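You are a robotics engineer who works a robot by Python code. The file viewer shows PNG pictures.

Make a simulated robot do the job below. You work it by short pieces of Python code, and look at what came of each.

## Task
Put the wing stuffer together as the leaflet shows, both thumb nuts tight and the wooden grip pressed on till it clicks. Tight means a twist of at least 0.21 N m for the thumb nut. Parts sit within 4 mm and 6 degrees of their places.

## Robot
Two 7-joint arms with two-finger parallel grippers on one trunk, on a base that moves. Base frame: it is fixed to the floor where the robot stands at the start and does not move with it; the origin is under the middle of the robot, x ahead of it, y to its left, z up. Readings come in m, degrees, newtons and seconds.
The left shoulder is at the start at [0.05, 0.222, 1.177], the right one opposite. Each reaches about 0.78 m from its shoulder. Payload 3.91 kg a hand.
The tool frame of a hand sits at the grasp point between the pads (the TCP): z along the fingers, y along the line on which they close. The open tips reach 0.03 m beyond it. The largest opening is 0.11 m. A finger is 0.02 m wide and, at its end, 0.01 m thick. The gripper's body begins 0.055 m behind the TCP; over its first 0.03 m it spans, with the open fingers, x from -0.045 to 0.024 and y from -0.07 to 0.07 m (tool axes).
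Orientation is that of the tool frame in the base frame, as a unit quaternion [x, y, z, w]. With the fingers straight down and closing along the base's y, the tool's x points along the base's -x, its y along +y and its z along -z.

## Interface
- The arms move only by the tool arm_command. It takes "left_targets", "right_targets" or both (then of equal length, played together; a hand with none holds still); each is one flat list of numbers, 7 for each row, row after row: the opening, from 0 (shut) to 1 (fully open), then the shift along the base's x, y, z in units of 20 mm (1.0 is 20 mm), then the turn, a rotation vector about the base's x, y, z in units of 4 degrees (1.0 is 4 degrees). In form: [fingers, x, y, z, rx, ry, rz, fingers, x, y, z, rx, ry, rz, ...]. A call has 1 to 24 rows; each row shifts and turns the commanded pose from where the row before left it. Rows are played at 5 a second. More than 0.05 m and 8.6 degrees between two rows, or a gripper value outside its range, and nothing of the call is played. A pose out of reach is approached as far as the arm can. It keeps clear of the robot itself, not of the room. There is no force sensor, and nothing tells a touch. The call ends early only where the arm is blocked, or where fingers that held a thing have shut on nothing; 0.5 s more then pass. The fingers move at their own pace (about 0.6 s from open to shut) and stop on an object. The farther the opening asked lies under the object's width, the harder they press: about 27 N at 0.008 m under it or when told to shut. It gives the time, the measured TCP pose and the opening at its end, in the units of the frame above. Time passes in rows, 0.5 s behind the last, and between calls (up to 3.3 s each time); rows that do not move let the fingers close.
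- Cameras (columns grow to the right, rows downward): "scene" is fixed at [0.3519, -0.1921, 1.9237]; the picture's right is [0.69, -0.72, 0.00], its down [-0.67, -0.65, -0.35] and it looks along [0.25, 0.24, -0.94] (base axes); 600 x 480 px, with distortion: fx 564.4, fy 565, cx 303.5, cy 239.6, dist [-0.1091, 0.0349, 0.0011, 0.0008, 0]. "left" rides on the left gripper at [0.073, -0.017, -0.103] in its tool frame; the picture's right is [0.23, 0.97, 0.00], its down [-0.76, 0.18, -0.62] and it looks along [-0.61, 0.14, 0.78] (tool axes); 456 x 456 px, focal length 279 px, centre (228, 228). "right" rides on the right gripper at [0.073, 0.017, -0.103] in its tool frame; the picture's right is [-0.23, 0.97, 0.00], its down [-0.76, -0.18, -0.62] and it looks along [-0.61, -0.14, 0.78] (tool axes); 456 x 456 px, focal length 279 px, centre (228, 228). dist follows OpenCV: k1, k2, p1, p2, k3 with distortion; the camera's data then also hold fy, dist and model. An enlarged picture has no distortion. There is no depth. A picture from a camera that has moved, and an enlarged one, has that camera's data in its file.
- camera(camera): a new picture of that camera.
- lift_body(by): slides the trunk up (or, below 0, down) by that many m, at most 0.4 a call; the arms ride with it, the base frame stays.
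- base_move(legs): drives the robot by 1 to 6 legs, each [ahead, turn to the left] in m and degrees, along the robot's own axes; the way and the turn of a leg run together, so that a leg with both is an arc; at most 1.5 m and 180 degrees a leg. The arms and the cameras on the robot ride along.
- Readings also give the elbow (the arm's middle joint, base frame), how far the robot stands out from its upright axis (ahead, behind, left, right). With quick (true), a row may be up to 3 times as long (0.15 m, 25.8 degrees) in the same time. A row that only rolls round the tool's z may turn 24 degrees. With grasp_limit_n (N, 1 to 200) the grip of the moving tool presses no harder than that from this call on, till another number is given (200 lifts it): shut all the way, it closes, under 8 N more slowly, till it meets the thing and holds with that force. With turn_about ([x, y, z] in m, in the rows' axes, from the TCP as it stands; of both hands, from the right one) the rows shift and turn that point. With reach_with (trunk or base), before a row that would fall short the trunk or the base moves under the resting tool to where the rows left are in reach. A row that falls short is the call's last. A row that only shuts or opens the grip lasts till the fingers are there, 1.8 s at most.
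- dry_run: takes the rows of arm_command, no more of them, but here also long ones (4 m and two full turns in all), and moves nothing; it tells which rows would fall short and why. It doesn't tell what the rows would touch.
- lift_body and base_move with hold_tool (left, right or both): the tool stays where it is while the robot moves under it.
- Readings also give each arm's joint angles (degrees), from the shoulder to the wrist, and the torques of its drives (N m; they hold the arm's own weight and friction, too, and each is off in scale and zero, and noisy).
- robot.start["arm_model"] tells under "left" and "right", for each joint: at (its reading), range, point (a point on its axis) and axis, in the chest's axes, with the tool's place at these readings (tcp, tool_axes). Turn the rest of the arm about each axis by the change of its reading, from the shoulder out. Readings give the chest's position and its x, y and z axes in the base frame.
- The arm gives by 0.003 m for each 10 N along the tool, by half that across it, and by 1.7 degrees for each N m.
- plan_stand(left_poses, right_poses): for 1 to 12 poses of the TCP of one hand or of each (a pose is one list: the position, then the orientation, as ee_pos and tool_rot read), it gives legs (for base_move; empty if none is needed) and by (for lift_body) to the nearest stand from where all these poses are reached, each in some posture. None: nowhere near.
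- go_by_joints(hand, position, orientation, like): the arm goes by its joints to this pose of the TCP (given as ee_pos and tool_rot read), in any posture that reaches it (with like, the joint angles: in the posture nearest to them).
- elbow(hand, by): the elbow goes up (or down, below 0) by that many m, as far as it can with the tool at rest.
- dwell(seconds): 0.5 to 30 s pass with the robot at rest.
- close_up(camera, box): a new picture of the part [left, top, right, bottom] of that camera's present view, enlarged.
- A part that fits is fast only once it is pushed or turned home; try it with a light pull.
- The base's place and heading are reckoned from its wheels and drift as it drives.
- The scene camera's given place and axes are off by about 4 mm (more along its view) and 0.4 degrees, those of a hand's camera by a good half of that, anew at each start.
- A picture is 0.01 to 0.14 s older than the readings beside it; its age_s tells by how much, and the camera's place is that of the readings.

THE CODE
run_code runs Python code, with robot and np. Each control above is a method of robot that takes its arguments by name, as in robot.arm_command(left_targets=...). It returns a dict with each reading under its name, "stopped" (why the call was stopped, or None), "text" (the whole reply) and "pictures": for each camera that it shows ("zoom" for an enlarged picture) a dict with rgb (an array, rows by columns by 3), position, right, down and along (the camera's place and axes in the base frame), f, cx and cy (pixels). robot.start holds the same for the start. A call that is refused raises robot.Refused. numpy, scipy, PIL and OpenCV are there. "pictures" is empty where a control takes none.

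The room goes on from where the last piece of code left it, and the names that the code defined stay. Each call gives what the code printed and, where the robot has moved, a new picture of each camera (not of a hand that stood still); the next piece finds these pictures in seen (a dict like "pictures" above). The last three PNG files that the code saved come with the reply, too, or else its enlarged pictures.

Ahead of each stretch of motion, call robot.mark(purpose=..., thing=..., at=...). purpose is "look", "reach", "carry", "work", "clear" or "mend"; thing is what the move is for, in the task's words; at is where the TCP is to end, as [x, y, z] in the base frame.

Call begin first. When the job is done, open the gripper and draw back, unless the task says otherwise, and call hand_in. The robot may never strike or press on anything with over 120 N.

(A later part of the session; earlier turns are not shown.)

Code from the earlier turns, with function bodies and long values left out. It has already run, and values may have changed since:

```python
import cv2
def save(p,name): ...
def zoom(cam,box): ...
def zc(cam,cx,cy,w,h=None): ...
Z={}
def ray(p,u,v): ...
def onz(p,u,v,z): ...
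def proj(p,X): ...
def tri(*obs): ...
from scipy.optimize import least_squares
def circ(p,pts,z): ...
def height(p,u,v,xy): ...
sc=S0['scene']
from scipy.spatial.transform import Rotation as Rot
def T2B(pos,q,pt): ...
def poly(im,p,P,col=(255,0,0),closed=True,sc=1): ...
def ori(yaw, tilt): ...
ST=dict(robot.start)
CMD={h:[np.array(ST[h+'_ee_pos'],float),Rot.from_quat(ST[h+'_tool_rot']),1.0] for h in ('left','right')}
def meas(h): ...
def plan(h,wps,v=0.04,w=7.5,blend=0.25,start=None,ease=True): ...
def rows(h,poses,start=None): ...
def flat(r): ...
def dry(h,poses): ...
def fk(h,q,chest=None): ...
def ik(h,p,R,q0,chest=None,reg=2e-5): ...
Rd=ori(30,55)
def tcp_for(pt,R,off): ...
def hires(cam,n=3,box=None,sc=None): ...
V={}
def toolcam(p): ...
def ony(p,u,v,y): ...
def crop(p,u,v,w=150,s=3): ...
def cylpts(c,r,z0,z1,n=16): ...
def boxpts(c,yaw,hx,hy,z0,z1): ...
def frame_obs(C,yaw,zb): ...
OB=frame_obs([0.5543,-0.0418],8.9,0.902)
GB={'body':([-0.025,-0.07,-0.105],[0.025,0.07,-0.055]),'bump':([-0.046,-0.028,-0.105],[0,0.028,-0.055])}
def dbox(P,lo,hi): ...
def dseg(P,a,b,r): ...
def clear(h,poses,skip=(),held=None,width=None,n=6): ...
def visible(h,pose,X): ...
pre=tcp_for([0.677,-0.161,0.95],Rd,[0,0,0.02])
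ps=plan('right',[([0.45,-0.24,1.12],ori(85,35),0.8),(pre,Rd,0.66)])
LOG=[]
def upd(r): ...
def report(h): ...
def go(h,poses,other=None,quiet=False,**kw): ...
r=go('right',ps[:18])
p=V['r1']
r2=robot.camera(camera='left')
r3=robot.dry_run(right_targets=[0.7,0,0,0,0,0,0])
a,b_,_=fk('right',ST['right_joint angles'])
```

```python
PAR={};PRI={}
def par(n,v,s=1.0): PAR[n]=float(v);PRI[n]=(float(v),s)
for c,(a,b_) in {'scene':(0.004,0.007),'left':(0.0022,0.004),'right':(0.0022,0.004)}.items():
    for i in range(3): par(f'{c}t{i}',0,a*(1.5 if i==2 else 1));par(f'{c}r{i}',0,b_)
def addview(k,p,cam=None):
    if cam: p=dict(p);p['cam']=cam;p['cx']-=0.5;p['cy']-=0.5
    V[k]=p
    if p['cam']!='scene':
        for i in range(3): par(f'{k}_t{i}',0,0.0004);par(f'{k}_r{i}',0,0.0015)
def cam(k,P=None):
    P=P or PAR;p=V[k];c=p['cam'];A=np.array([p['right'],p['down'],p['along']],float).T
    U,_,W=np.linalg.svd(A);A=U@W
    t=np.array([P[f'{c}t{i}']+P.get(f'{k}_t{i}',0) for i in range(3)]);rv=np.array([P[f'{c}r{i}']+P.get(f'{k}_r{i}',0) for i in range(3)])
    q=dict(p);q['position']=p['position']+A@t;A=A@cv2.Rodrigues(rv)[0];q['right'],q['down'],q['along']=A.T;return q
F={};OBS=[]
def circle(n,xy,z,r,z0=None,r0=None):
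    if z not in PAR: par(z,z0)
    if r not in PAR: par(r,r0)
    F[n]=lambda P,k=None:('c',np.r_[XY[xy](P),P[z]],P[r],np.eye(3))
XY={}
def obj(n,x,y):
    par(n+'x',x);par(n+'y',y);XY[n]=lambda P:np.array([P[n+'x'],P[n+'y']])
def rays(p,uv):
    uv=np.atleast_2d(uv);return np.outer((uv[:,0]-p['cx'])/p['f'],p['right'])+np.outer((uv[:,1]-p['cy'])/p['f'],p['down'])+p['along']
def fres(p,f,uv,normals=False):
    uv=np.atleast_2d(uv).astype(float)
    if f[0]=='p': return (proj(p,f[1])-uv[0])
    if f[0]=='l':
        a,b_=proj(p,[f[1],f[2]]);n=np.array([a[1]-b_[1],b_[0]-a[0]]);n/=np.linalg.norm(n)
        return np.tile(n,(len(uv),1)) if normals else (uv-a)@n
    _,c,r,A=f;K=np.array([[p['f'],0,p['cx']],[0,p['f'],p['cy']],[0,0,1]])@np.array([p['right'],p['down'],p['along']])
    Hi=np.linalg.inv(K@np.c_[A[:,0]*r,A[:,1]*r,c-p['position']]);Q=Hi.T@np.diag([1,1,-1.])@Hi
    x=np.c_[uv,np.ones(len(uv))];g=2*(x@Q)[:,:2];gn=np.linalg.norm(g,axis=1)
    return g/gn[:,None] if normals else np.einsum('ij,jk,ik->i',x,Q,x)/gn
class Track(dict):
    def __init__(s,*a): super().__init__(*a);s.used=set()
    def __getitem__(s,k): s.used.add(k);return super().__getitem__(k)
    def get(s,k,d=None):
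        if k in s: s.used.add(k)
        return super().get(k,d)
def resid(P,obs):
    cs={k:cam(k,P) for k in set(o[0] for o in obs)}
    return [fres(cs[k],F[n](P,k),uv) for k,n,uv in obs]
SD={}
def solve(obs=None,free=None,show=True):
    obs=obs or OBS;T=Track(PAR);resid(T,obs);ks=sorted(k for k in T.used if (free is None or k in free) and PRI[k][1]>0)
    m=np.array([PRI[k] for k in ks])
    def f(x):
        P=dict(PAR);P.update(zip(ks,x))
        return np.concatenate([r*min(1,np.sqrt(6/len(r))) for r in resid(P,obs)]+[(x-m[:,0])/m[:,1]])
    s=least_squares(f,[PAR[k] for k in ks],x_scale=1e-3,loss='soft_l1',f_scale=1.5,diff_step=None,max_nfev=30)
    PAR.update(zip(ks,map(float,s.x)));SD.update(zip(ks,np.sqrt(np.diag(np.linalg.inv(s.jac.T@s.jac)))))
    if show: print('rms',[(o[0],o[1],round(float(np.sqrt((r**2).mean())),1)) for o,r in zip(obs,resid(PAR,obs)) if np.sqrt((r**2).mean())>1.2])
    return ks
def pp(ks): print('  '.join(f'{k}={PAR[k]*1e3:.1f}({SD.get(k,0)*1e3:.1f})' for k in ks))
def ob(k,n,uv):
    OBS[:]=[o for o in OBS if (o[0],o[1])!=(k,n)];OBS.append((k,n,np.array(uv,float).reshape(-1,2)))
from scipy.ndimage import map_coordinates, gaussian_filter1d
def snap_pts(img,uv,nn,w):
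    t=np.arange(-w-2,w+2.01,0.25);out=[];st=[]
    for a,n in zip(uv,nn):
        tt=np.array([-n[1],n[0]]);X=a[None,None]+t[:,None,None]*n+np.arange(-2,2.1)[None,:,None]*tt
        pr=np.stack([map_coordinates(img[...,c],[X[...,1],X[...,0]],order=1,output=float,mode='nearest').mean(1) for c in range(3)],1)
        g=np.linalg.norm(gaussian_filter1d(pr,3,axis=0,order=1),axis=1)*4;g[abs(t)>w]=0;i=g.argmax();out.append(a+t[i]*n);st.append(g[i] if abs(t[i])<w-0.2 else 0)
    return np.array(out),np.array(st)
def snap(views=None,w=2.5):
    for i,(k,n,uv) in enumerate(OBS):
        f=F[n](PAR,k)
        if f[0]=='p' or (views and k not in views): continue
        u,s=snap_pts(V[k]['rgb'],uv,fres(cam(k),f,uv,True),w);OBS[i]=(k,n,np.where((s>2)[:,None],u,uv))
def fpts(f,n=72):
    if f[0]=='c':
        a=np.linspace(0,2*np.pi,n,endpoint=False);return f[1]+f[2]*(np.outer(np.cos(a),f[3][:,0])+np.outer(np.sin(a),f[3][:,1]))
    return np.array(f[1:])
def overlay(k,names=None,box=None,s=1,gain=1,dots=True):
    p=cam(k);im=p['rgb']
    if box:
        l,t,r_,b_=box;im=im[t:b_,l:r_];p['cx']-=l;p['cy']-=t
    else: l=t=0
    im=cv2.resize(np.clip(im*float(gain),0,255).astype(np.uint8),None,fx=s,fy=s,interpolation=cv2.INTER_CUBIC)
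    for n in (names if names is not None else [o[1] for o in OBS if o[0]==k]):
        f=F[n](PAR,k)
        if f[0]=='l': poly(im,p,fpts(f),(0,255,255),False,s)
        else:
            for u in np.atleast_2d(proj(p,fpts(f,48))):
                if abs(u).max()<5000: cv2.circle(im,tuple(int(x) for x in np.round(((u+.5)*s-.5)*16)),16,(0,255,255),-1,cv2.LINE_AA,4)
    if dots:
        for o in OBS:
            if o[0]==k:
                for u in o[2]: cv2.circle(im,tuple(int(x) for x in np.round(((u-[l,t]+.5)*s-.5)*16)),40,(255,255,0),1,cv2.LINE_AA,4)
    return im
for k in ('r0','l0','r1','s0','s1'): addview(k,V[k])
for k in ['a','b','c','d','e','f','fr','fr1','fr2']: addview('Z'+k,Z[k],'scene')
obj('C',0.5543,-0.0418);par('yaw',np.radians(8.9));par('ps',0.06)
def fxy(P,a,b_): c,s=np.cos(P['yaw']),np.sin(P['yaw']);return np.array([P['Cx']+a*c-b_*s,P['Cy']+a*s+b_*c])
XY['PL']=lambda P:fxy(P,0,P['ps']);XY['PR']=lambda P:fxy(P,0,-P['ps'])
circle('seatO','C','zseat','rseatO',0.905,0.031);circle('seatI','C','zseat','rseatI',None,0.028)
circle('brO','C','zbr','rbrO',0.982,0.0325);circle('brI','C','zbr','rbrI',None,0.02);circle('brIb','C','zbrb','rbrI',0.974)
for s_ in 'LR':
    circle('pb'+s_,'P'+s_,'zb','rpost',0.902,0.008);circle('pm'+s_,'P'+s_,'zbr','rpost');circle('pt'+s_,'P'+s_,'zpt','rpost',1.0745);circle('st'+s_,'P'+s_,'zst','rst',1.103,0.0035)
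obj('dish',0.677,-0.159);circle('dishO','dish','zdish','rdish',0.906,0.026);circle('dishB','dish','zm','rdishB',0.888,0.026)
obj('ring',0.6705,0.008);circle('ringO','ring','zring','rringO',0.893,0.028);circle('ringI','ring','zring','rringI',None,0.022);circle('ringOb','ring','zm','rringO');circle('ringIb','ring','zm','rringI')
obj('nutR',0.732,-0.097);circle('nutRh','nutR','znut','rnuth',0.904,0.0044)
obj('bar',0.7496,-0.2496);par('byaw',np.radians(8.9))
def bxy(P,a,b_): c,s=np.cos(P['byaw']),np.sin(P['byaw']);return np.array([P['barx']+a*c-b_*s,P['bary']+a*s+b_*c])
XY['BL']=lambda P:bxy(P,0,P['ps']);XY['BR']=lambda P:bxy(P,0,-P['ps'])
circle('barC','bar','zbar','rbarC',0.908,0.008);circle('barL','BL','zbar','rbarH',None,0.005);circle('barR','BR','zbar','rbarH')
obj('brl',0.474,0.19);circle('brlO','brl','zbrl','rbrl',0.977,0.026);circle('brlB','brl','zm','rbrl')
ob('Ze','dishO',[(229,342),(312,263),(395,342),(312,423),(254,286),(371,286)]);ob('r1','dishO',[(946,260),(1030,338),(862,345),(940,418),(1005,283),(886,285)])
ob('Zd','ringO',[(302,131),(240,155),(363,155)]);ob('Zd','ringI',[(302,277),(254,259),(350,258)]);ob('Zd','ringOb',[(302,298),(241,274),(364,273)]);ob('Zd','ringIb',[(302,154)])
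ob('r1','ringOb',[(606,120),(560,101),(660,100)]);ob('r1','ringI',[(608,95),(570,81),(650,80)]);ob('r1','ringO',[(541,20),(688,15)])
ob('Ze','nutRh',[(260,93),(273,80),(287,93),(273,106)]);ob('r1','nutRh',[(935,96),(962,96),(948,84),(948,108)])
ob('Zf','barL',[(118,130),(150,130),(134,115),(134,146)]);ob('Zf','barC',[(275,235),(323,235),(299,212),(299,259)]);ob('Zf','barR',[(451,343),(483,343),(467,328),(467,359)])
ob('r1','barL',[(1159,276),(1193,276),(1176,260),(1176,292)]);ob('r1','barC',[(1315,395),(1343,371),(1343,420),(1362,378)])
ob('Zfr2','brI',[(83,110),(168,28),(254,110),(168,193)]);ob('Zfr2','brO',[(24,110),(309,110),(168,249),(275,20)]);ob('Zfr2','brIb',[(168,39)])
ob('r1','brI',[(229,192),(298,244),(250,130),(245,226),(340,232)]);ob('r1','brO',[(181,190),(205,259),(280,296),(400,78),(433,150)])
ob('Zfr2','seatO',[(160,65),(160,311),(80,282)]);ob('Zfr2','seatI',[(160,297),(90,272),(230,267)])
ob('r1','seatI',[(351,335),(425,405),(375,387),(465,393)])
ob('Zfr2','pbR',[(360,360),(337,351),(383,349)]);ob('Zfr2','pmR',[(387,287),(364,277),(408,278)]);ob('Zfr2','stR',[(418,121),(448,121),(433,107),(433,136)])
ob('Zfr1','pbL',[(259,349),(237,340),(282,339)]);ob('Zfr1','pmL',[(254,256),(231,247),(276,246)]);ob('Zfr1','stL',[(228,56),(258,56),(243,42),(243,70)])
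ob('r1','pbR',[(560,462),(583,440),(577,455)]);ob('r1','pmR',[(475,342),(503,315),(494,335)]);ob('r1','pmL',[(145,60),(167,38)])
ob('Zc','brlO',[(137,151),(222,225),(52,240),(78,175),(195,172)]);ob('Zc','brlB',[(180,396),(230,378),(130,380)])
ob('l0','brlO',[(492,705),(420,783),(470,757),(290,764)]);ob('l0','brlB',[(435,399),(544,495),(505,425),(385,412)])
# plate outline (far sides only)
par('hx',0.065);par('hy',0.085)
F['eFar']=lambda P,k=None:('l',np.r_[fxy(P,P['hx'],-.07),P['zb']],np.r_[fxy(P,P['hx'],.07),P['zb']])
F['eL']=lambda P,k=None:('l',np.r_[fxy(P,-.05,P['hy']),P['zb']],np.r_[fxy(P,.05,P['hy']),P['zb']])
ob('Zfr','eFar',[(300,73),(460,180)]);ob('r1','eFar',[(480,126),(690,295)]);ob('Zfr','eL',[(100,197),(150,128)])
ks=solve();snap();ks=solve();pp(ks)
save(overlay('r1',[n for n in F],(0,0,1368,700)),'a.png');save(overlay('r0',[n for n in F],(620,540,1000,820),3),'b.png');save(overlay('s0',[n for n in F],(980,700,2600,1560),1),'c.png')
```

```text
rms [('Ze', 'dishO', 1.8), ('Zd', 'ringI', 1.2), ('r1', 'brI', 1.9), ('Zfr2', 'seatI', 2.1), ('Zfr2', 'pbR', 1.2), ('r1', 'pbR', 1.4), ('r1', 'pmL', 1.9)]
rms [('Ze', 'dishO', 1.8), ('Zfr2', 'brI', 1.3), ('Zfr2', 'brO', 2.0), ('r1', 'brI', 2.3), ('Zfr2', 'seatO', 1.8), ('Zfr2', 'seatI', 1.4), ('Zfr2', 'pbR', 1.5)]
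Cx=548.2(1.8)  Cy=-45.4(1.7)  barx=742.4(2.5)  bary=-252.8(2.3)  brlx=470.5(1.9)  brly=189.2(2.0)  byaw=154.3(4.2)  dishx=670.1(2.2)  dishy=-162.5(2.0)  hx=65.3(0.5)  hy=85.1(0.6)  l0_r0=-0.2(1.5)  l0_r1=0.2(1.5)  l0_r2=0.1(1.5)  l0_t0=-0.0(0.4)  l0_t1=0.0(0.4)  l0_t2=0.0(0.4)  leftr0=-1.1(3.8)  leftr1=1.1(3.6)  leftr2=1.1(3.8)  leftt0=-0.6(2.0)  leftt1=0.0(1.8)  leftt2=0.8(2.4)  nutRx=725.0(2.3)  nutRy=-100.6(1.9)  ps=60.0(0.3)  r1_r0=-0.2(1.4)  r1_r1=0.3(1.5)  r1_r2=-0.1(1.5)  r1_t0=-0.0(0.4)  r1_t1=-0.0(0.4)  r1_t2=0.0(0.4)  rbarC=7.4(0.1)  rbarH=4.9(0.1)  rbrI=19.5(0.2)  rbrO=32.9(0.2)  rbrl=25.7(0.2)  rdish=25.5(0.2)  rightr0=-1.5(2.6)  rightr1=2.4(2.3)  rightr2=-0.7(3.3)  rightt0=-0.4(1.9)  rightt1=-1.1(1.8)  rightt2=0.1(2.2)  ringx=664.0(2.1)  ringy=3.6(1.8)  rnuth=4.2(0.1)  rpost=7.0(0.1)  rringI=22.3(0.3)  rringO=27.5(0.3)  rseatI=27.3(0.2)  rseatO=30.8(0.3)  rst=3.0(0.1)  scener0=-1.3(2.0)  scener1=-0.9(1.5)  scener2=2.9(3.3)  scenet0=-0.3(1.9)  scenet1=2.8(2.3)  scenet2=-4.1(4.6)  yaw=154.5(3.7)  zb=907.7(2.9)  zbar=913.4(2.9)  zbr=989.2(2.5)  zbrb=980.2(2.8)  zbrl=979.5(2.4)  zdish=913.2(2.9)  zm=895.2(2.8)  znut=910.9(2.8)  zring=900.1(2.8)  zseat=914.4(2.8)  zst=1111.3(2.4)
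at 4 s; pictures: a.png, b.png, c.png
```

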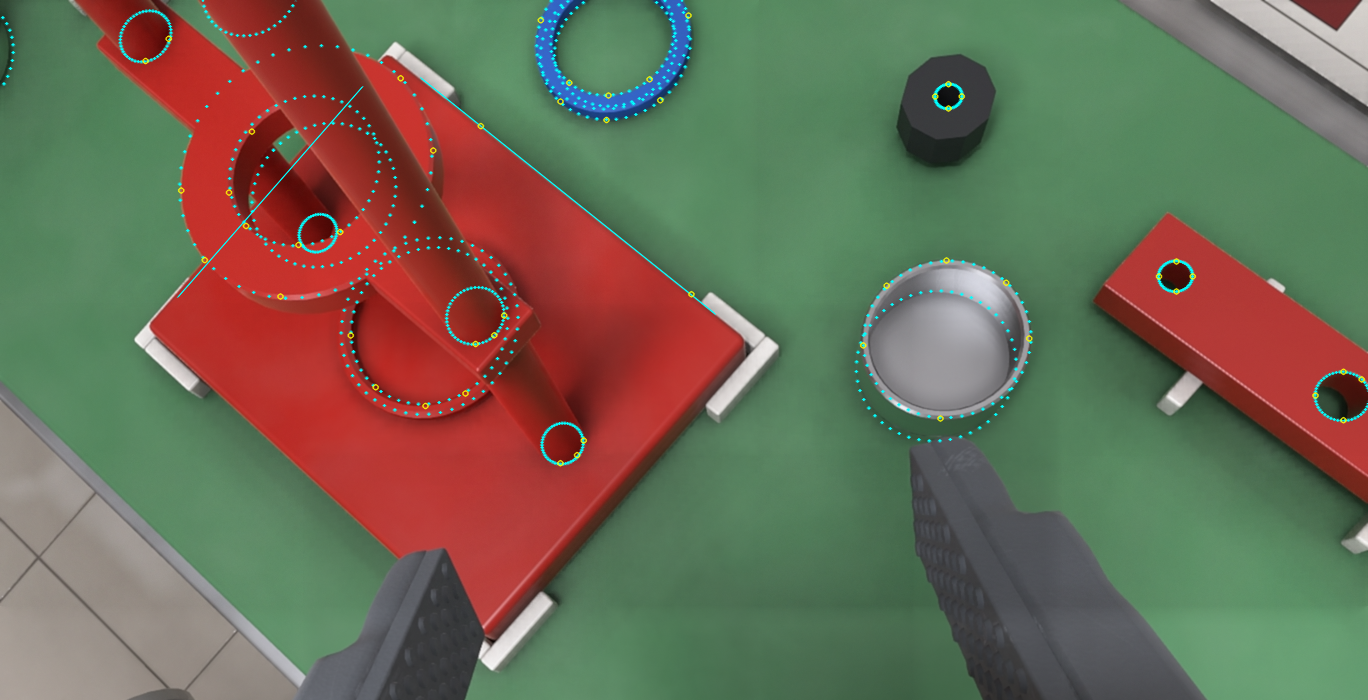

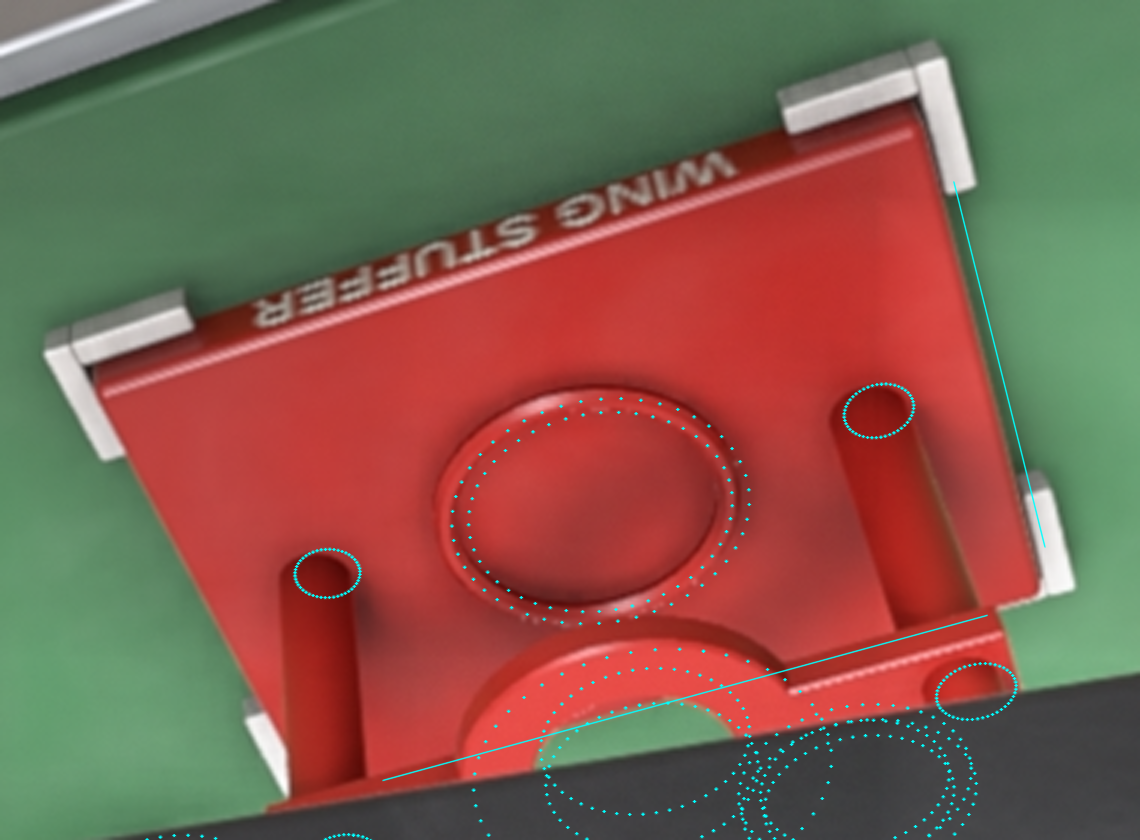

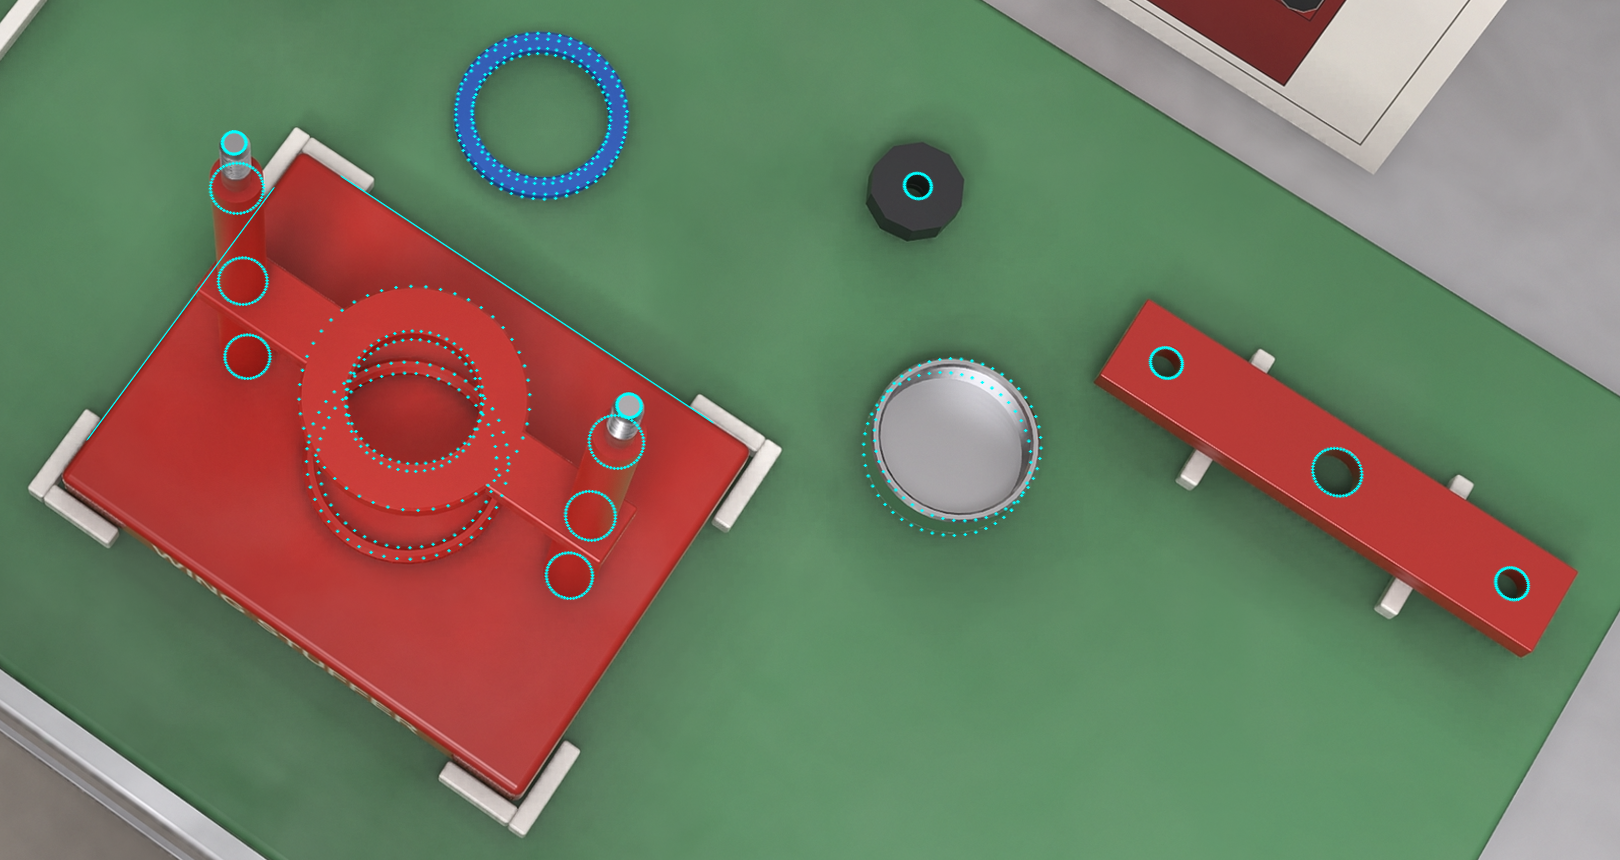

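```python
def nomcam(h):
    s=1 if h=='right' else -1;A=np.array([[-0.2268*s,0.9739,0],[-0.7616,-0.1773*s,-0.6234],[-0.6071,-0.1414*s,0.7818]]).T
    U,_,W=np.linalg.svd(A);return np.array([0.073,0.017*s,-0.1032]),U@W
NOM={h:nomcam(h) for h in ('left','right')}
def tool_from_cam(p):
    t,A=NOM[p['cam']];R=Rot.from_matrix(np.array([p['right'],p['down'],p['along']]).T@A.T);return p['position']-R.apply(t),R
par('alpha',0.5,0.5)
def addview(k,p,cam=None):
    if cam: p=dict(p);p['cam']=cam;p['cx']-=0.5;p['cy']-=0.5
    V[k]=p
    if p['cam']!='scene':
        if 'tcp' not in p: p['tcp'],p['R']=meas(p['cam']);p['open']=ST[p['cam']+'_opening']
        a,R=tool_from_cam(p);p['dp']=a-p['tcp'];p['dr']=(R*p['R'].inv()).as_rotvec();p['Rm']=p['R'].as_matrix();p.setdefault('pose',k)
        if p['pose']==k:
            for i in range(3): par(f'{k}_t{i}',0,0.0005);par(f'{k}_r{i}',0,0.0015)
def toolpose(k,P=None):
    P=P or PAR;k=V[k]['pose'];p=V[k]
    return p['tcp']+P['alpha']*p['dp']+[P[f'{k}_t{i}'] for i in range(3)],cv2.Rodrigues(P['alpha']*p['dr']+[P[f'{k}_r{i}'] for i in range(3)])[0]@p['Rm']
def cam(k,P=None):
    P=P or PAR;p=V[k];c=p['cam']
    if c=='scene': o=p['position'];A=SCA
    else: a,R=toolpose(k,P);o=a+R@NOM[c][0];A=R@NOM[c][1]
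    q=dict(p);q['position']=o+A@[P[f'{c}t{i}'] for i in range(3)];A=A@cv2.Rodrigues(np.array([P[f'{c}r{i}'] for i in range(3)]))[0];q['right'],q['down'],q['along']=A.T;return q
U,_,W=np.linalg.svd(np.array([sc['right'],sc['down'],sc['along']]).T);SCA=U@W
for k in ('r0','l0','r1'): addview(k,V[k])
V['s1']['pose']='r1';V['s0']['pose']='l0'
par('tipz',0.028,0.002);par('tipx',0.01,0.001);par('tipy',0.0005,0.001)
for n,(sx,sy) in {'tA':(1,-1),'tB':(-1,-1),'tC':(1,1),'tD':(-1,1)}.items():
    def f(P,k,sx=sx,sy=sy):
        a,R=toolpose(k,P);return ('p',a+R@[sx*P['tipx'],sy*(V[V[k]['pose']]['open']/2+P['tipy']),P['tipz']])
    F[n]=f
par('scx',0.024,0.002);par('scz',-0.065,0.01);par('scy1',0.028,0.01);par('scy2',0.05,0.01)
for n,(sy,y) in {'sA':(-1,'scy2'),'sB':(-1,'scy1'),'sC':(1,'scy1'),'sD':(1,'scy2')}.items():
    def f(P,k,sy=sy,y=y):
        a,R=toolpose(k,P);return ('p',a+R@[P['scx'],sy*P[y],P['scz']])
    F[n]=f
for n,uv in zip(['tA','tB','tC','tD'],[(366.5,564),(412.5,648),(1002.5,427),(1002,531)]): ob('r0',n,uv)
for n,uv in zip(['tA','tB','tC','tD'],[(361,431),(362.5,537),(1001,566),(955,652)]): ob('l0',n,uv)
for n,uv in zip(['tA','tB','tC'],[(444,548),(484,635),(910,446)]): ob('r1',n,uv)
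for n,uv in zip(['sA','sB','sC','sD'],[(63.5,991.5),(296,957),(959,860),(1280,813)]): ob('r0',n,uv)
for n,uv in zip(['sA','sB','sC','sD'],[(82.5,835),(410.5,880),(1081,972),(1315,1004)]): ob('l0',n,uv)
for n,uv in zip(['sA','sB','tA','tC'],[(176,346),(259,320),(103,163),(398,72)]): ob('s1',n,uv)
def unc(pts,l,t,s): return [(l+(x+.5)/s-.5,t+(y+.5)/s-.5) for x,y in pts]
ob('r0','pbL',unc([(870,388),(840,402),(897,398)],620,540,3));ob('r0','pbR',unc([(315,555),(286,567),(343,565)],620,540,3))
ob('r0','eL',unc([(965,300),(1005,460)],620,540,3));ob('r0','seatO',unc([(437,515),(736,495)],620,540,3));ob('r0','brI',unc([(640,699),(560,725),(715,718)],620,540,3))
F['eR']=lambda P,k=None:('l',np.r_[fxy(P,-.05,-P['hy']),P['zb']],np.r_[fxy(P,.05,-P['hy']),P['zb']])
ob('r0','eR',unc([(155,515),(240,675)],620,540,3))
snap(['r0'],1.5);ks=solve();pp(ks)
save(overlay('s1',['sA','sB','sC','sD','tA','tB','tC','tD']),'a.png')
```

```text
rms [('Ze', 'dishO', 1.8), ('Zfr2', 'brI', 1.3), ('Zfr2', 'brO', 2.0), ('r1', 'brI', 2.3), ('Zfr2', 'seatO', 1.9), ('Zfr2', 'seatI', 1.3), ('Zfr2', 'pbR', 1.5)]
Cx=548.2(0.5)  Cy=-47.0(0.5)  alpha=528.8(321.8)  barx=742.6(0.9)  bary=-254.9(0.8)  brlx=470.7(0.6)  brly=188.4(0.5)  byaw=152.3(2.8)  dishx=670.1(0.8)  dishy=-164.3(0.7)  hx=65.3(0.3)  hy=85.1(0.3)  l0_r0=-0.0(1.4)  l0_r1=-0.4(1.5)  l0_r2=0.1(1.5)  l0_t0=0.3(0.5)  l0_t1=-0.1(0.5)  l0_t2=0.1(0.5)  leftr0=-1.9(1.9)  leftr1=1.9(1.4)  leftr2=3.2(0.9)  leftt0=-0.8(0.2)  leftt1=-0.1(0.7)  leftt2=0.6(0.9)  nutRx=725.2(0.8)  nutRy=-102.4(0.7)  ps=60.1(0.1)  r0_r0=0.6(1.4)  r0_r1=1.1(1.5)  r0_r2=0.4(1.4)  r0_t0=-0.2(0.5)  r0_t1=0.1(0.5)  r0_t2=-0.0(0.5)  r1_r0=-0.7(1.4)  r1_r1=-0.1(1.3)  r1_r2=0.7(1.4)  r1_t0=-0.0(0.5)  r1_t1=0.0(0.5)  r1_t2=-0.1(0.5)  rbarC=7.5(0.1)  rbarH=4.9(0.1)  rbrI=19.6(0.1)  rbrO=32.9(0.1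)  rbrl=25.8(0.2)  rdish=25.5(0.2)  rightr0=0.9(1.5)  rightr1=2.1(1.0)  rightr2=1.3(0.8)  rightt0=0.2(0.2)  rightt1=1.1(0.7)  rightt2=-0.3(0.9)  ringx=664.4(0.6)  ringy=2.1(0.6)  rnuth=4.2(0.1)  rpost=7.0(0.1)  rringI=22.4(0.2)  rringO=27.5(0.2)  rseatI=27.3(0.2)  rseatO=30.8(0.2)  rst=3.0(0.1)  scener0=-0.2(1.5)  scener1=-0.4(0.9)  scener2=4.3(1.6)  scenet0=0.4(0.9)  scenet1=4.7(1.5)  scenet2=-6.1(2.3)  scx=23.1(0.3)  scy1=25.4(0.1)  scy2=46.3(0.2)  scz=-66.1(1.0)  tipx=9.8(0.1)  tipy=1.1(0.2)  tipz=28.1(1.0)  yaw=152.7(1.9)  zb=908.4(1.1)  zbar=913.0(1.3)  zbr=989.3(1.0)  zbrb=980.4(1.4)  zbrl=979.3(1.1)  zdish=913.1(1.5)  zm=895.1(1.1)  znut=910.9(1.3)  zring=900.2(1.2)  zseat=914.5(1.1)  zst=1111.2(1.2)
at 4 s; pictures: a.png
```

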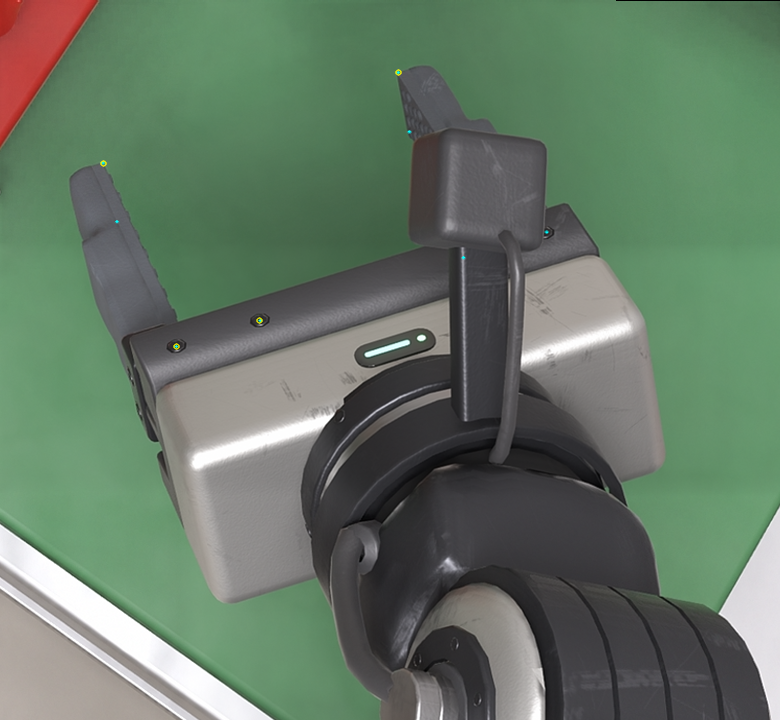

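```python
def P3(n,z): return np.r_[XY[n](PAR),z]
def scam(k): return cam(k)
Za=cam('Za');Zb=cam('Zb');zm=PAR['zm']
print('nutL',circ(Za,[(366,158),(378,147),(391,158),(378,171)],PAR['znut']))
cupc=circ(Za,[(158,275),(228,334),(299,275),(180,316)],zm);print('cup',cupc,height(Za,220,172,cupc[0]),height(Za,222,199,cupc[0]))
print('grip',circ(Za,[(324,365),(386,308),(448,365),(386,422)],zm+0.022))
pc=circ(Zb,[(243,328),(303,362),(364,305),(345,346)],zm);print('plunger',pc,height(Zb,297,287,pc[0]),height(Zb,249,126,pc[0]),height(Zb,244,108,pc[0]))
for k in OB: OB[k]=OB[k]+[-0.0062,-0.0055,0.007]
OB.update(frame_obs(XY['C'](PAR),np.degrees(PAR['yaw']),0.909));OB['barrel']=cylpts(XY['brl'](PAR),0.026,zm,0.98)
hd=lambda y:np.array([np.cos(np.radians(y)),np.sin(np.radians(y)),0]);UP=np.array([0,0,1.])
gD=tcp_for(P3('dish',zm+0.0075)+0.002*hd(30),Rd,[-0.01,0,0.029])
def seq(h,*parts):
    out=[];st=CMD[h]
    for wps,kw in parts:
        out+=plan(h,wps,start=st,**kw);st=out[-1]
    return out
ps=seq('right',([(gD+0.028*UP-0.012*hd(30),Rd,0.64)],dict(v=0.035)),([(gD,)],dict(v=0.012)))
print(gD,len(ps),clear('right',ps));print(dry('right',ps))
offD=Rd.inv().apply(P3('dish',zm)-gD);print(offD)
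R2=ori(20,55)
C=P3('C',0.909)
car=plan('right',[(gD+0.035*UP-0.01*hd(30),),(tcp_for([0.56,-0.19,0.932],Rd,offD),),(tcp_for([0.485,-0.15,0.93],ori(27,55),offD),ori(27,55)),(tcp_for([0.478,-0.085,0.928],R2,offD),R2),(tcp_for(C+0.016*UP,R2,offD),)],start=(gD,Rd,0.0),v=0.03)
Rm=Rd.as_matrix()
def heldcyl(off,R,r,z0,z1):
    def f(Q):
        W=R.apply(Q-off);d=np.c_[np.linalg.norm(W[:,:2],axis=1)-r,np.maximum(z0-W[:,2],W[:,2]-z1)]
        return np.linalg.norm(np.maximum(d,0),axis=1)+np.minimum(d.max(1),0)
    return f
print(len(car),clear('right',car,skip=['dish'],held=heldcyl(offD,Rd,0.026,0,0.018),width=0.052,n=9))
q=np.array(ST['right_joint angles'])
for p,R,o in ps+car:
    q,e=ik('right',p,R,q);print(np.round(q),round(e,4),fk('right',q)[2][3],fk('right',q)[2][5])
```

```text
nutL (array([0.7259, 0.1609]), np.float64(0.004383358968064651), np.float64(0.00015098690621659708))
cup (array([0.6666, 0.1744]), np.float64(0.023944300594465527), np.float64(0.0001661349800700998)) (np.float64(0.9672212545009288), np.float64(3.4933207481191264e-05)) (np.float64(0.9480495061860608), np.float64(0.0001153422742494283))
grip (array([0.6709, 0.105 ]), np.float64(0.020348888560450404), np.float64(1.8202590162604698e-05))
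plunger (array([0.6133, 0.2921]), np.float64(0.02161785369947942), np.float64(0.00022936695889748393)) (np.float64(0.9094240279008001), np.float64(0.00027429466548890017)) (np.float64(1.0175060623601224), np.float64(0.00032538410807683287)) (np.float64(1.0283500589850307), np.float64(0.00043864604333741726))
[ 0.6563 -0.1723  0.9274] 10 [((0.0077, 9), ('plate', 'finger')), ((0.0089, 8), ('dish', 'finger')), ((0.0132, 9), ('bar', 'finger')), ((0.0247, 9), ('bridge', 'body')), ((0.0277, 4), ('postR', 'body')), ((0.0278, 2), ('bridge', 'finger'))]
every row is in reach
[-0.0173 -0.      0.0317]
14 [((0.0041, 13), ('bridge', 'finger')), ((0.0077, 12), ('postR', 'finger')), ((0.0139, 13), ('postL', 'finger')), ((0.016, 13), ('plate', 'held')), ((0.0205, 0), ('plate', 'finger')), ((0.0228, 12), ('postR', 'held')), ((0.0229, 13), ('bridge', 'body')), ((0.0253, 0), ('bar', 'finger')), ((0.0256, 2), ('postR', 'body'))]
[ 86.  57. -85.  91. -73.  50. -31.] 0.0 [ 0.2285 -0.4607  1.1654] [ 0.4779 -0.3154  1.1742]
[ 84.  55. -87.  90. -78.  43. -24.] 0.0 [ 0.2366 -0.4539  1.1581] [ 0.4838 -0.305   1.1499]
[ 82.  52. -89.  88. -85.  36. -16.] 0.0 [ 0.2463 -0.4449  1.1506] [ 0.4905 -0.2929  1.1255]
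[ 81.  49. -90.  85. -93.  30.  -4.] 0.0 [ 0.2573 -0.4335  1.142 ] [ 0.498  -0.2793  1.1011]
[  78.   45.  -90.   81. -105.   26.    9.] 0.0 [ 0.2684 -0.4191  1.1285] [ 0.5065 -0.2642  1.0766]
[  76.   43.  -89.   79. -112.   25.   16.] 0.0 [ 0.2736 -0.4107  1.1196] [ 0.5111 -0.2561  1.0645]
[  75.   42.  -89.   78. -112.   25.   16.] 0.0 [ 0.275  -0.4083  1.1175] [ 0.5128 -0.2551  1.0598]
[  75.   41.  -89.   76. -112.   24.   15.] 0.0 [ 0.2779 -0.4033  1.1133] [ 0.5163 -0.2531  1.0505]
[  74.   40.  -90.   74. -112.   23.   14.] 0.0 [ 0.2807 -0.3981  1.109 ] [ 0.5198 -0.2511  1.0411]
[  73.   39.  -90.   73. -111.   22.   14.] 0.0 [ 0.2821 -0.3954  1.1069] [ 0.5215 -0.2501  1.0365]
[  75.   41.  -89.   76. -112.   24.   15.] 0.0 [ 0.2792 -0.4016  1.1131] [ 0.5181 -0.252   1.0502]
[  76.   44.  -89.   82. -114.   26.   18.] 0.0 [ 0.2697 -0.4157  1.1216] [ 0.505  -0.2565  1.0698]
[  74.   49.  -87.   90. -120.   28.   24.] 0.0 [ 0.2517 -0.4344  1.1208] [ 0.4783 -0.2621  1.0721]
[  72.   54.  -86.   97. -126.   29.   29.] 0.0 [ 0.2322 -0.4512  1.1199] [ 0.4502 -0.2678  1.0726]
[  70.   58.  -84.  104. -131.   31.   34.] 0.0 [ 0.2144 -0.4642  1.1189] [ 0.4227 -0.2696  1.0729]
[  67.   61.  -83.  111. -138.   34.   41.] 0.0 [ 0.2007 -0.4723  1.1158] [ 0.3953 -0.2634  1.0728]
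[  64.   62.  -81.  118. -145.   38.   48.] 0.0 [ 0.1926 -0.4757  1.1105] [ 0.3684 -0.2498  1.0723]
[  62.   61.  -80.  123. -151.   43.   54.] 0.0 [ 0.1915 -0.4743  1.1033] [ 0.3449 -0.2317  1.0716]
[  60.   58.  -79.  126. -157.   51.   60.] 0.0 [ 0.203  -0.4633  1.0906] [ 0.3291 -0.2044  1.0708]
[  59.   51.  -79.  127. -161.   60.   65.] 0.0 [ 0.2243 -0.4415  1.0745] [ 0.3225 -0.1701  1.07  ]
[  59.   45.  -79.  124. -163.   65.   67.] 0.0 [ 0.2441 -0.4182  1.0638] [ 0.3287 -0.1422  1.069 ]
[  60.   40.  -79.  119. -162.   64.   66.] 0.0 [ 0.2592 -0.4004  1.0612] [ 0.3491 -0.1261  1.068 ]
[  62.   36.  -79.  112. -161.   62.   64.] 0.0 [ 0.2728 -0.3827  1.061 ] [ 0.3743 -0.1124  1.0669]
[  63.   34.  -79.  109. -160.   61.   63.] 0.0 [ 0.2793 -0.3735  1.0612] [ 0.3869 -0.1056  1.0664]
at 4 s; pictures: scene
```

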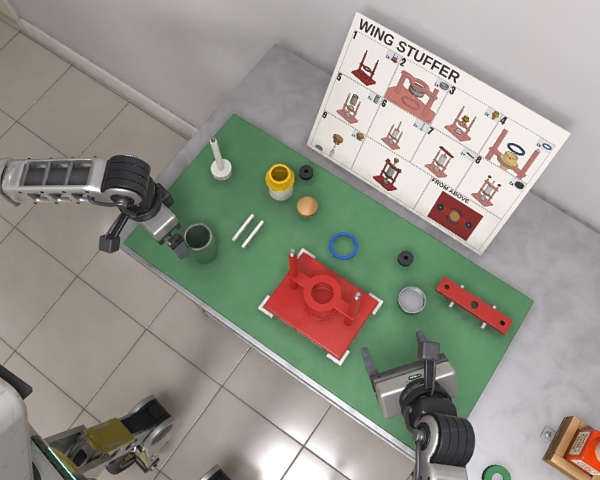

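```python
robot.mark(purpose='reach',thing='steel dish',at=list(map(float,gD)))
r=go('right',ps)
addview('r2',hires('right'));p=V['r2'];print(p['dp'],np.degrees(p['dr']))
save(overlay('r2',['dishO','dishB','nutRh','barL','barC','eFar','eR','tA','tB','tC','tD','pbR']),'a.png')
```

```text
right t 6.6 pos [ 0.6571 -0.1728  0.9273] err mm [ 0.8 -0.5 -0.1] rot err [-0.12 -0.02 -0.14] open 0.07 
  q [76.2, 39.4, -94.5, 73.7, -110.9, 20.1, 16.7] tq [13.6, 0.24, 8.82, 1.6, -0.14, -0.68, 0.06] chest [-0.0008, -0.0004, 1.1764] elbow [0.2843, -0.3955, 1.1178]
[-0.0005 -0.0009  0.0007] [ 0.0625  0.0351 -0.0556]
at 7 s; pictures: scene, right, a.png
```

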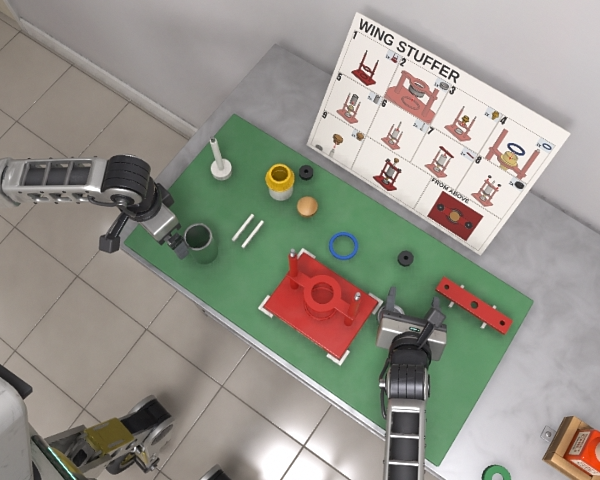

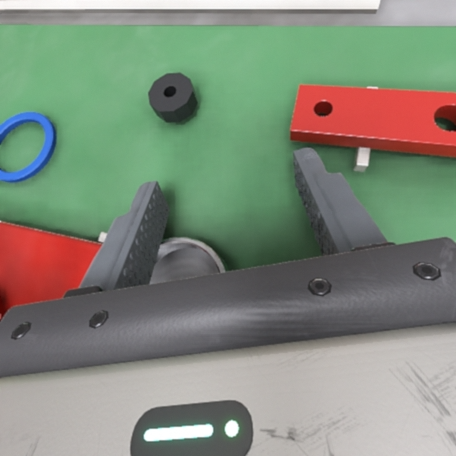

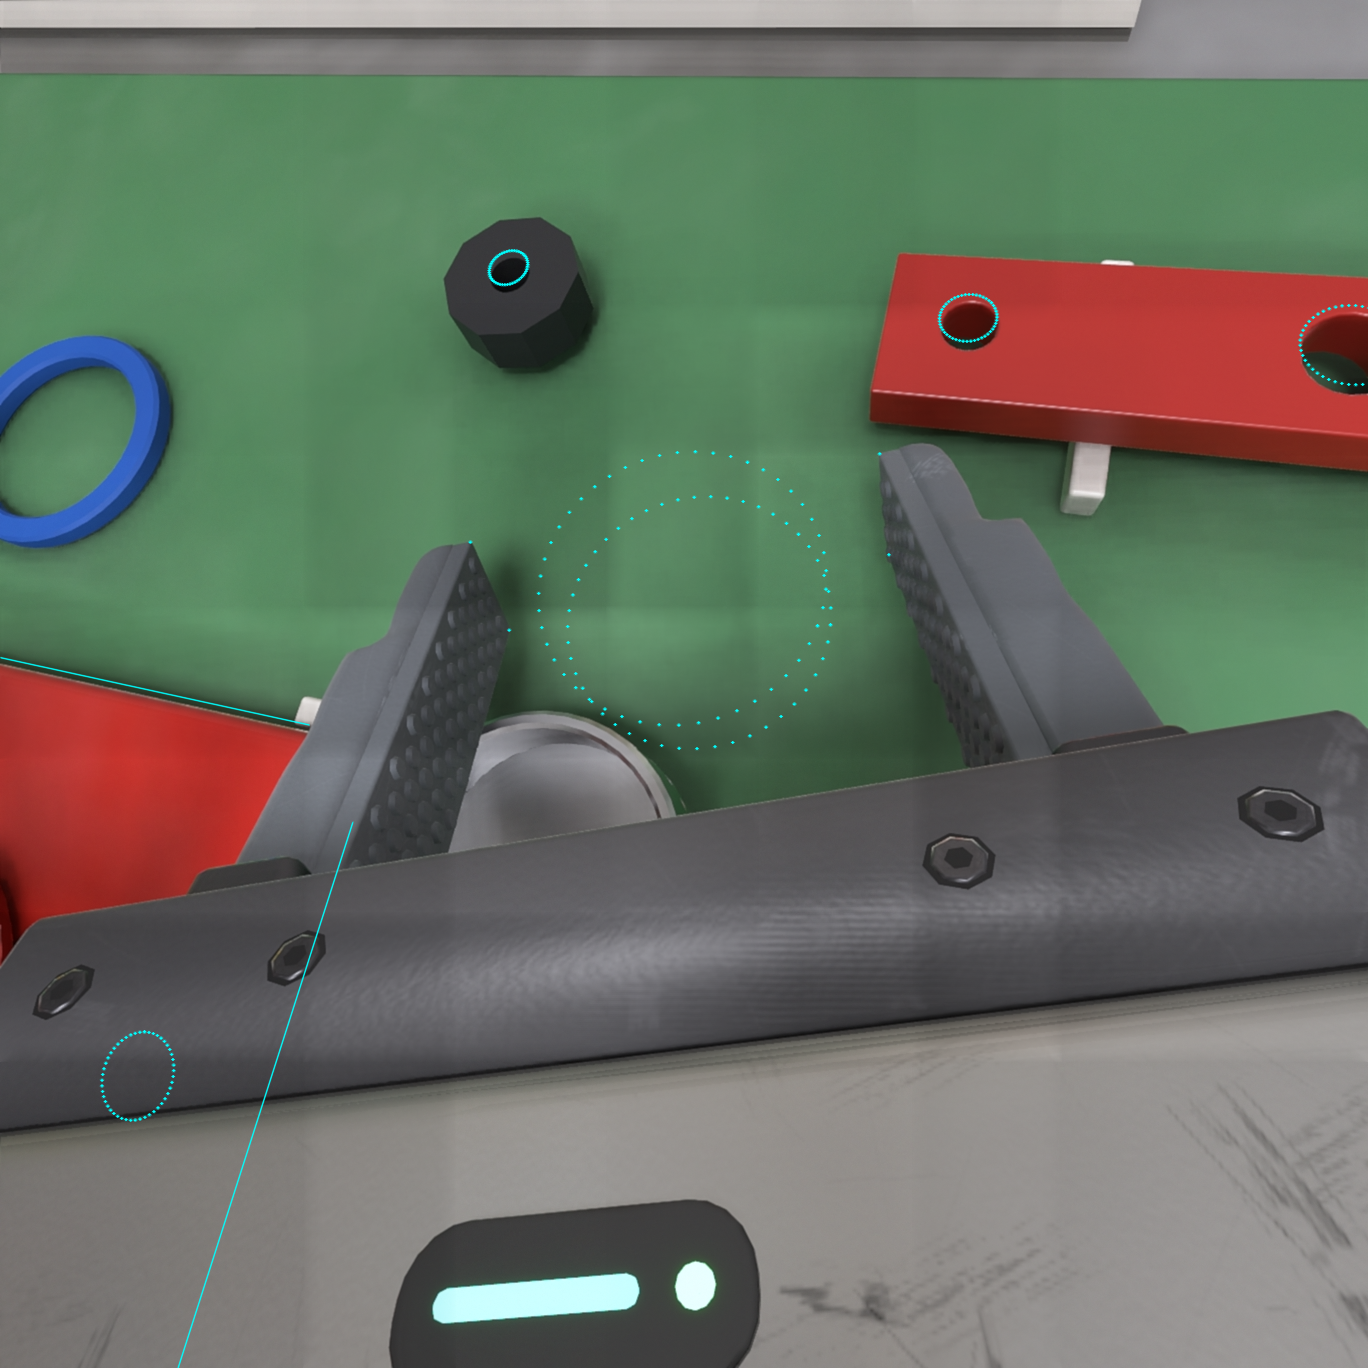

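```python
ob('r2','nutRh',[(488,274),(529,270),(509,254),(508,291)]);ob('r2','barL',[(939,326),(999,323),(969,300),(969,349)]);ob('r2','barC',[(1302,350),(1350,312),(1352,393)])
ob('r2','eFar',[(50,676),(260,720)]);ob('r2','ringO',[(90,336),(30,355)]);ob('r2','ringOb',[(172,410),(130,503),(40,547)]);ob('r2','ringI',[(138,410),(100,488),(35,518)])
obj('dish2',0.62,-0.165);circle('dish2O','dish2','zdish','rdish')
ob('r2','dish2O',[(490,719),(540,711),(600,724),(645,757),(672,805)])
snap(['r2'],2);ks=solve();pp(ks)
addview('s2',hires('scene',box=(350,270,460,360),sc=6));V['s2']['pose']='r2'
save(overlay('r2',['dish2O'],(420,660,740,900),3),'a.png');save(overlay('s2',['dish2O','dishO','eFar','eR','tA','tC'],s=1.5),'b.png')
```

```text
rms [('Ze', 'dishO', 1.8), ('Zfr2', 'brI', 1.3), ('Zfr2', 'brO', 2.0), ('r1', 'brI', 2.4), ('Zfr2', 'seatO', 1.9), ('Zfr2', 'seatI', 1.4), ('Zfr2', 'pbR', 1.6), ('r2', 'ringOb', 1.3)]
Cx=548.2(0.5)  Cy=-46.9(0.4)  alpha=531.8(285.2)  barx=742.0(0.7)  bary=-254.9(0.6)  brlx=471.0(0.6)  brly=188.3(0.5)  byaw=151.8(2.4)  dish2x=617.8(0.5)  dish2y=-158.5(0.6)  dishx=669.9(0.7)  dishy=-164.4(0.5)  hx=65.0(0.2)  hy=85.0(0.3)  l0_r0=-0.0(1.4)  l0_r1=-0.4(1.5)  l0_r2=0.1(1.5)  l0_t0=0.4(0.5)  l0_t1=-0.1(0.5)  l0_t2=0.1(0.5)  leftr0=-2.6(1.9)  leftr1=1.9(1.4)  leftr2=3.0(0.9)  leftt0=-0.8(0.2)  leftt1=-0.7(0.6)  leftt2=1.3(0.8)  nutRx=724.7(0.6)  nutRy=-102.7(0.6)  ps=60.1(0.1)  r0_r0=0.7(1.4)  r0_r1=1.5(1.7)  r0_r2=0.5(1.4)  r0_t0=-0.3(0.5)  r0_t1=0.1(0.5)  r0_t2=-0.1(0.5)  r1_r0=-1.4(1.4)  r1_r1=-0.2(1.2)  r1_r2=0.6(1.3)  r1_t0=-0.3(0.4)  r1_t1=-0.3(0.4)  r1_t2=-0.3(0.4)  r2_r0=0.4(1.4)  r2_r1=0.4(1.5)  r2_r2=0.0(1.2)  r2_t0=0.3(0.5)  r2_t1=0.3(0.4)  r2_t2=0.3(0.5)  rbarC=7.5(0.1)  rbarH=5.0(0.1)  rbrI=19.6(0.1)  rbrO=32.9(0.1)  rbrl=25.8(0.1)  rdish=25.5(0.2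)  rightr0=0.2(1.6)  rightr1=2.1(1.0)  rightr2=1.5(0.8)  rightt0=0.2(0.1)  rightt1=0.5(0.6)  rightt2=0.4(0.8)  ringx=664.5(0.5)  ringy=2.1(0.5)  rnuth=4.4(0.1)  rpost=7.0(0.1)  rringI=22.3(0.2)  rringO=27.7(0.2)  rseatI=27.3(0.2)  rseatO=30.7(0.2)  rst=3.0(0.1)  scener0=-1.0(1.4)  scener1=-0.2(0.9)  scener2=5.1(1.3)  scenet0=0.3(1.0)  scenet1=4.3(1.5)  scenet2=-4.7(1.9)  scx=23.1(0.3)  scy1=25.4(0.1)  scy2=46.3(0.2)  scz=-65.2(0.8)  tipx=9.8(0.1)  tipy=1.1(0.2)  tipz=28.9(0.8)  yaw=152.2(1.7)  zb=907.5(1.0)  zbar=912.7(0.9)  zbr=988.3(0.8)  zbrb=979.5(1.3)  zbrl=978.4(1.0)  zdish=912.5(1.3)  zm=894.1(0.9)  znut=910.8(0.9)  zring=898.5(0.9)  zseat=913.5(1.0)  zst=1110.6(1.1)
at 7 s; pictures: a.png, b.png
```

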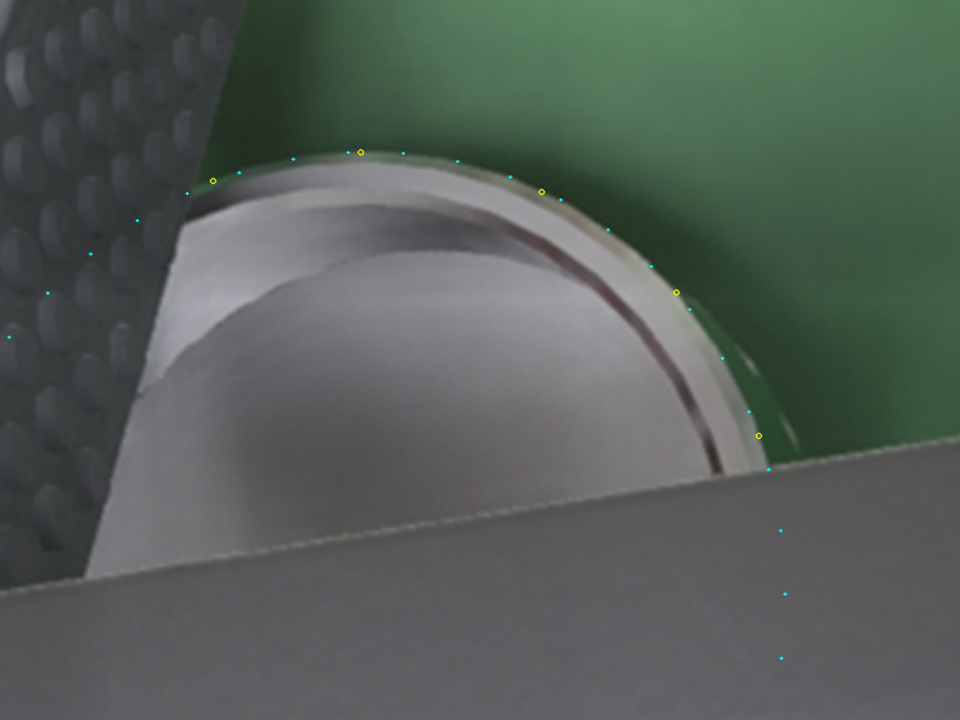

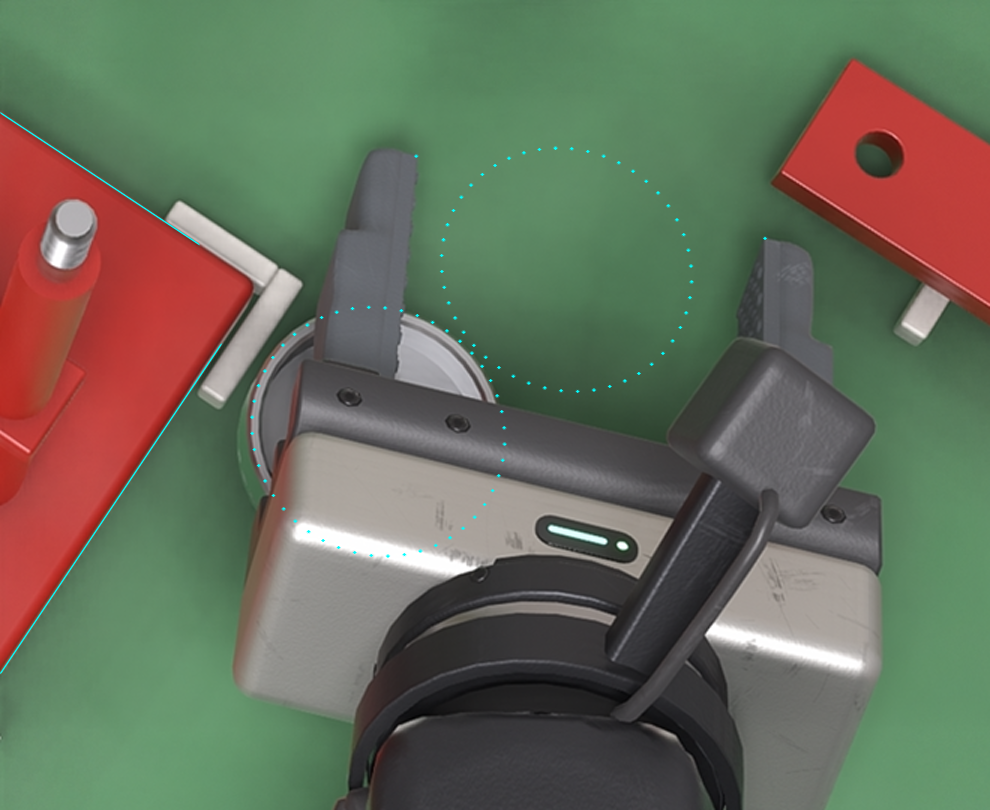

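```python
ob('s2','dish2O',unc([(300,327),(247,420),(262,370),(440,325),(488,385),(255,472)],0,0,1.5));ob('s2','tA',unc([(417,156)],0,0,1.5));ob('s2','sA',unc([(349,396)],0,0,1.5));ob('s2','sB',unc([(457,423)],0,0,1.5));ob('s2','sD',unc([(836,514)],0,0,1.5))
snap(['s2'],1.5);ks=solve();pp(['dish2x','dish2y','zdish','zm','zb','zseat','rdish','Cx','Cy','alpha','tipz'])
zm=PAR['zm'];OB['dish']=cylpts(XY['dish2'](PAR),0.026,zm,zm+0.018,48)
Rd=ori(72,55)
gD=tcp_for(P3('dish2',zm+0.0075)+0.002*hd(72),Rd,[-0.01,0,0.029])
ps=seq('right',([(CMD['right'][0]+0.035*UP,),(gD+0.04*UP,Rd,0.64),(gD+0.025*UP,)],dict(v=0.02,w=6)))
dn=plan('right',[(gD,)],v=0.01,start=ps[-1])
print(len(ps),clear('right',ps),clear('right',dn));print(dry('right',ps+dn))
```

```text
rms [('Ze', 'dishO', 1.9), ('Zfr2', 'brI', 1.3), ('Zfr2', 'brO', 1.9), ('r1', 'brI', 2.4), ('Zfr2', 'seatO', 2.0), ('Zfr2', 'seatI', 1.4), ('r1', 'seatI', 1.2), ('Zfr2', 'pbR', 1.6), ('r2', 'ringOb', 1.3)]
dish2x=617.9(0.5)  dish2y=-157.8(0.5)  zdish=910.7(0.9)  zm=893.9(0.9)  zb=907.3(0.9)  zseat=913.3(1.0)  rdish=25.7(0.1)  Cx=548.3(0.5)  Cy=-46.8(0.4)  alpha=528.1(282.0)  tipz=29.0(0.8)
11 [((0.0101, 0), ('dish', 'finger')), ((0.0147, 0), ('plate', 'finger')), ((0.0172, 0), ('bar', 'finger')), ((0.0236, 9), ('postR', 'finger')), ((0.0244, 1), ('bridge', 'body')), ((0.0273, 0), ('dish', 'bump'))] [((0.0025, 3), ('plate', 'finger')), ((0.0092, 2), ('dish', 'finger')), ((0.0235, 2), ('postR', 'finger')), ((0.042, 0), ('bridge', 'finger')), ((0.0533, 3), ('bar', 'finger')), ((0.0551, 3), ('dish', 'body'))]
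every row is in reach
at 7 s; pictures: scene
```

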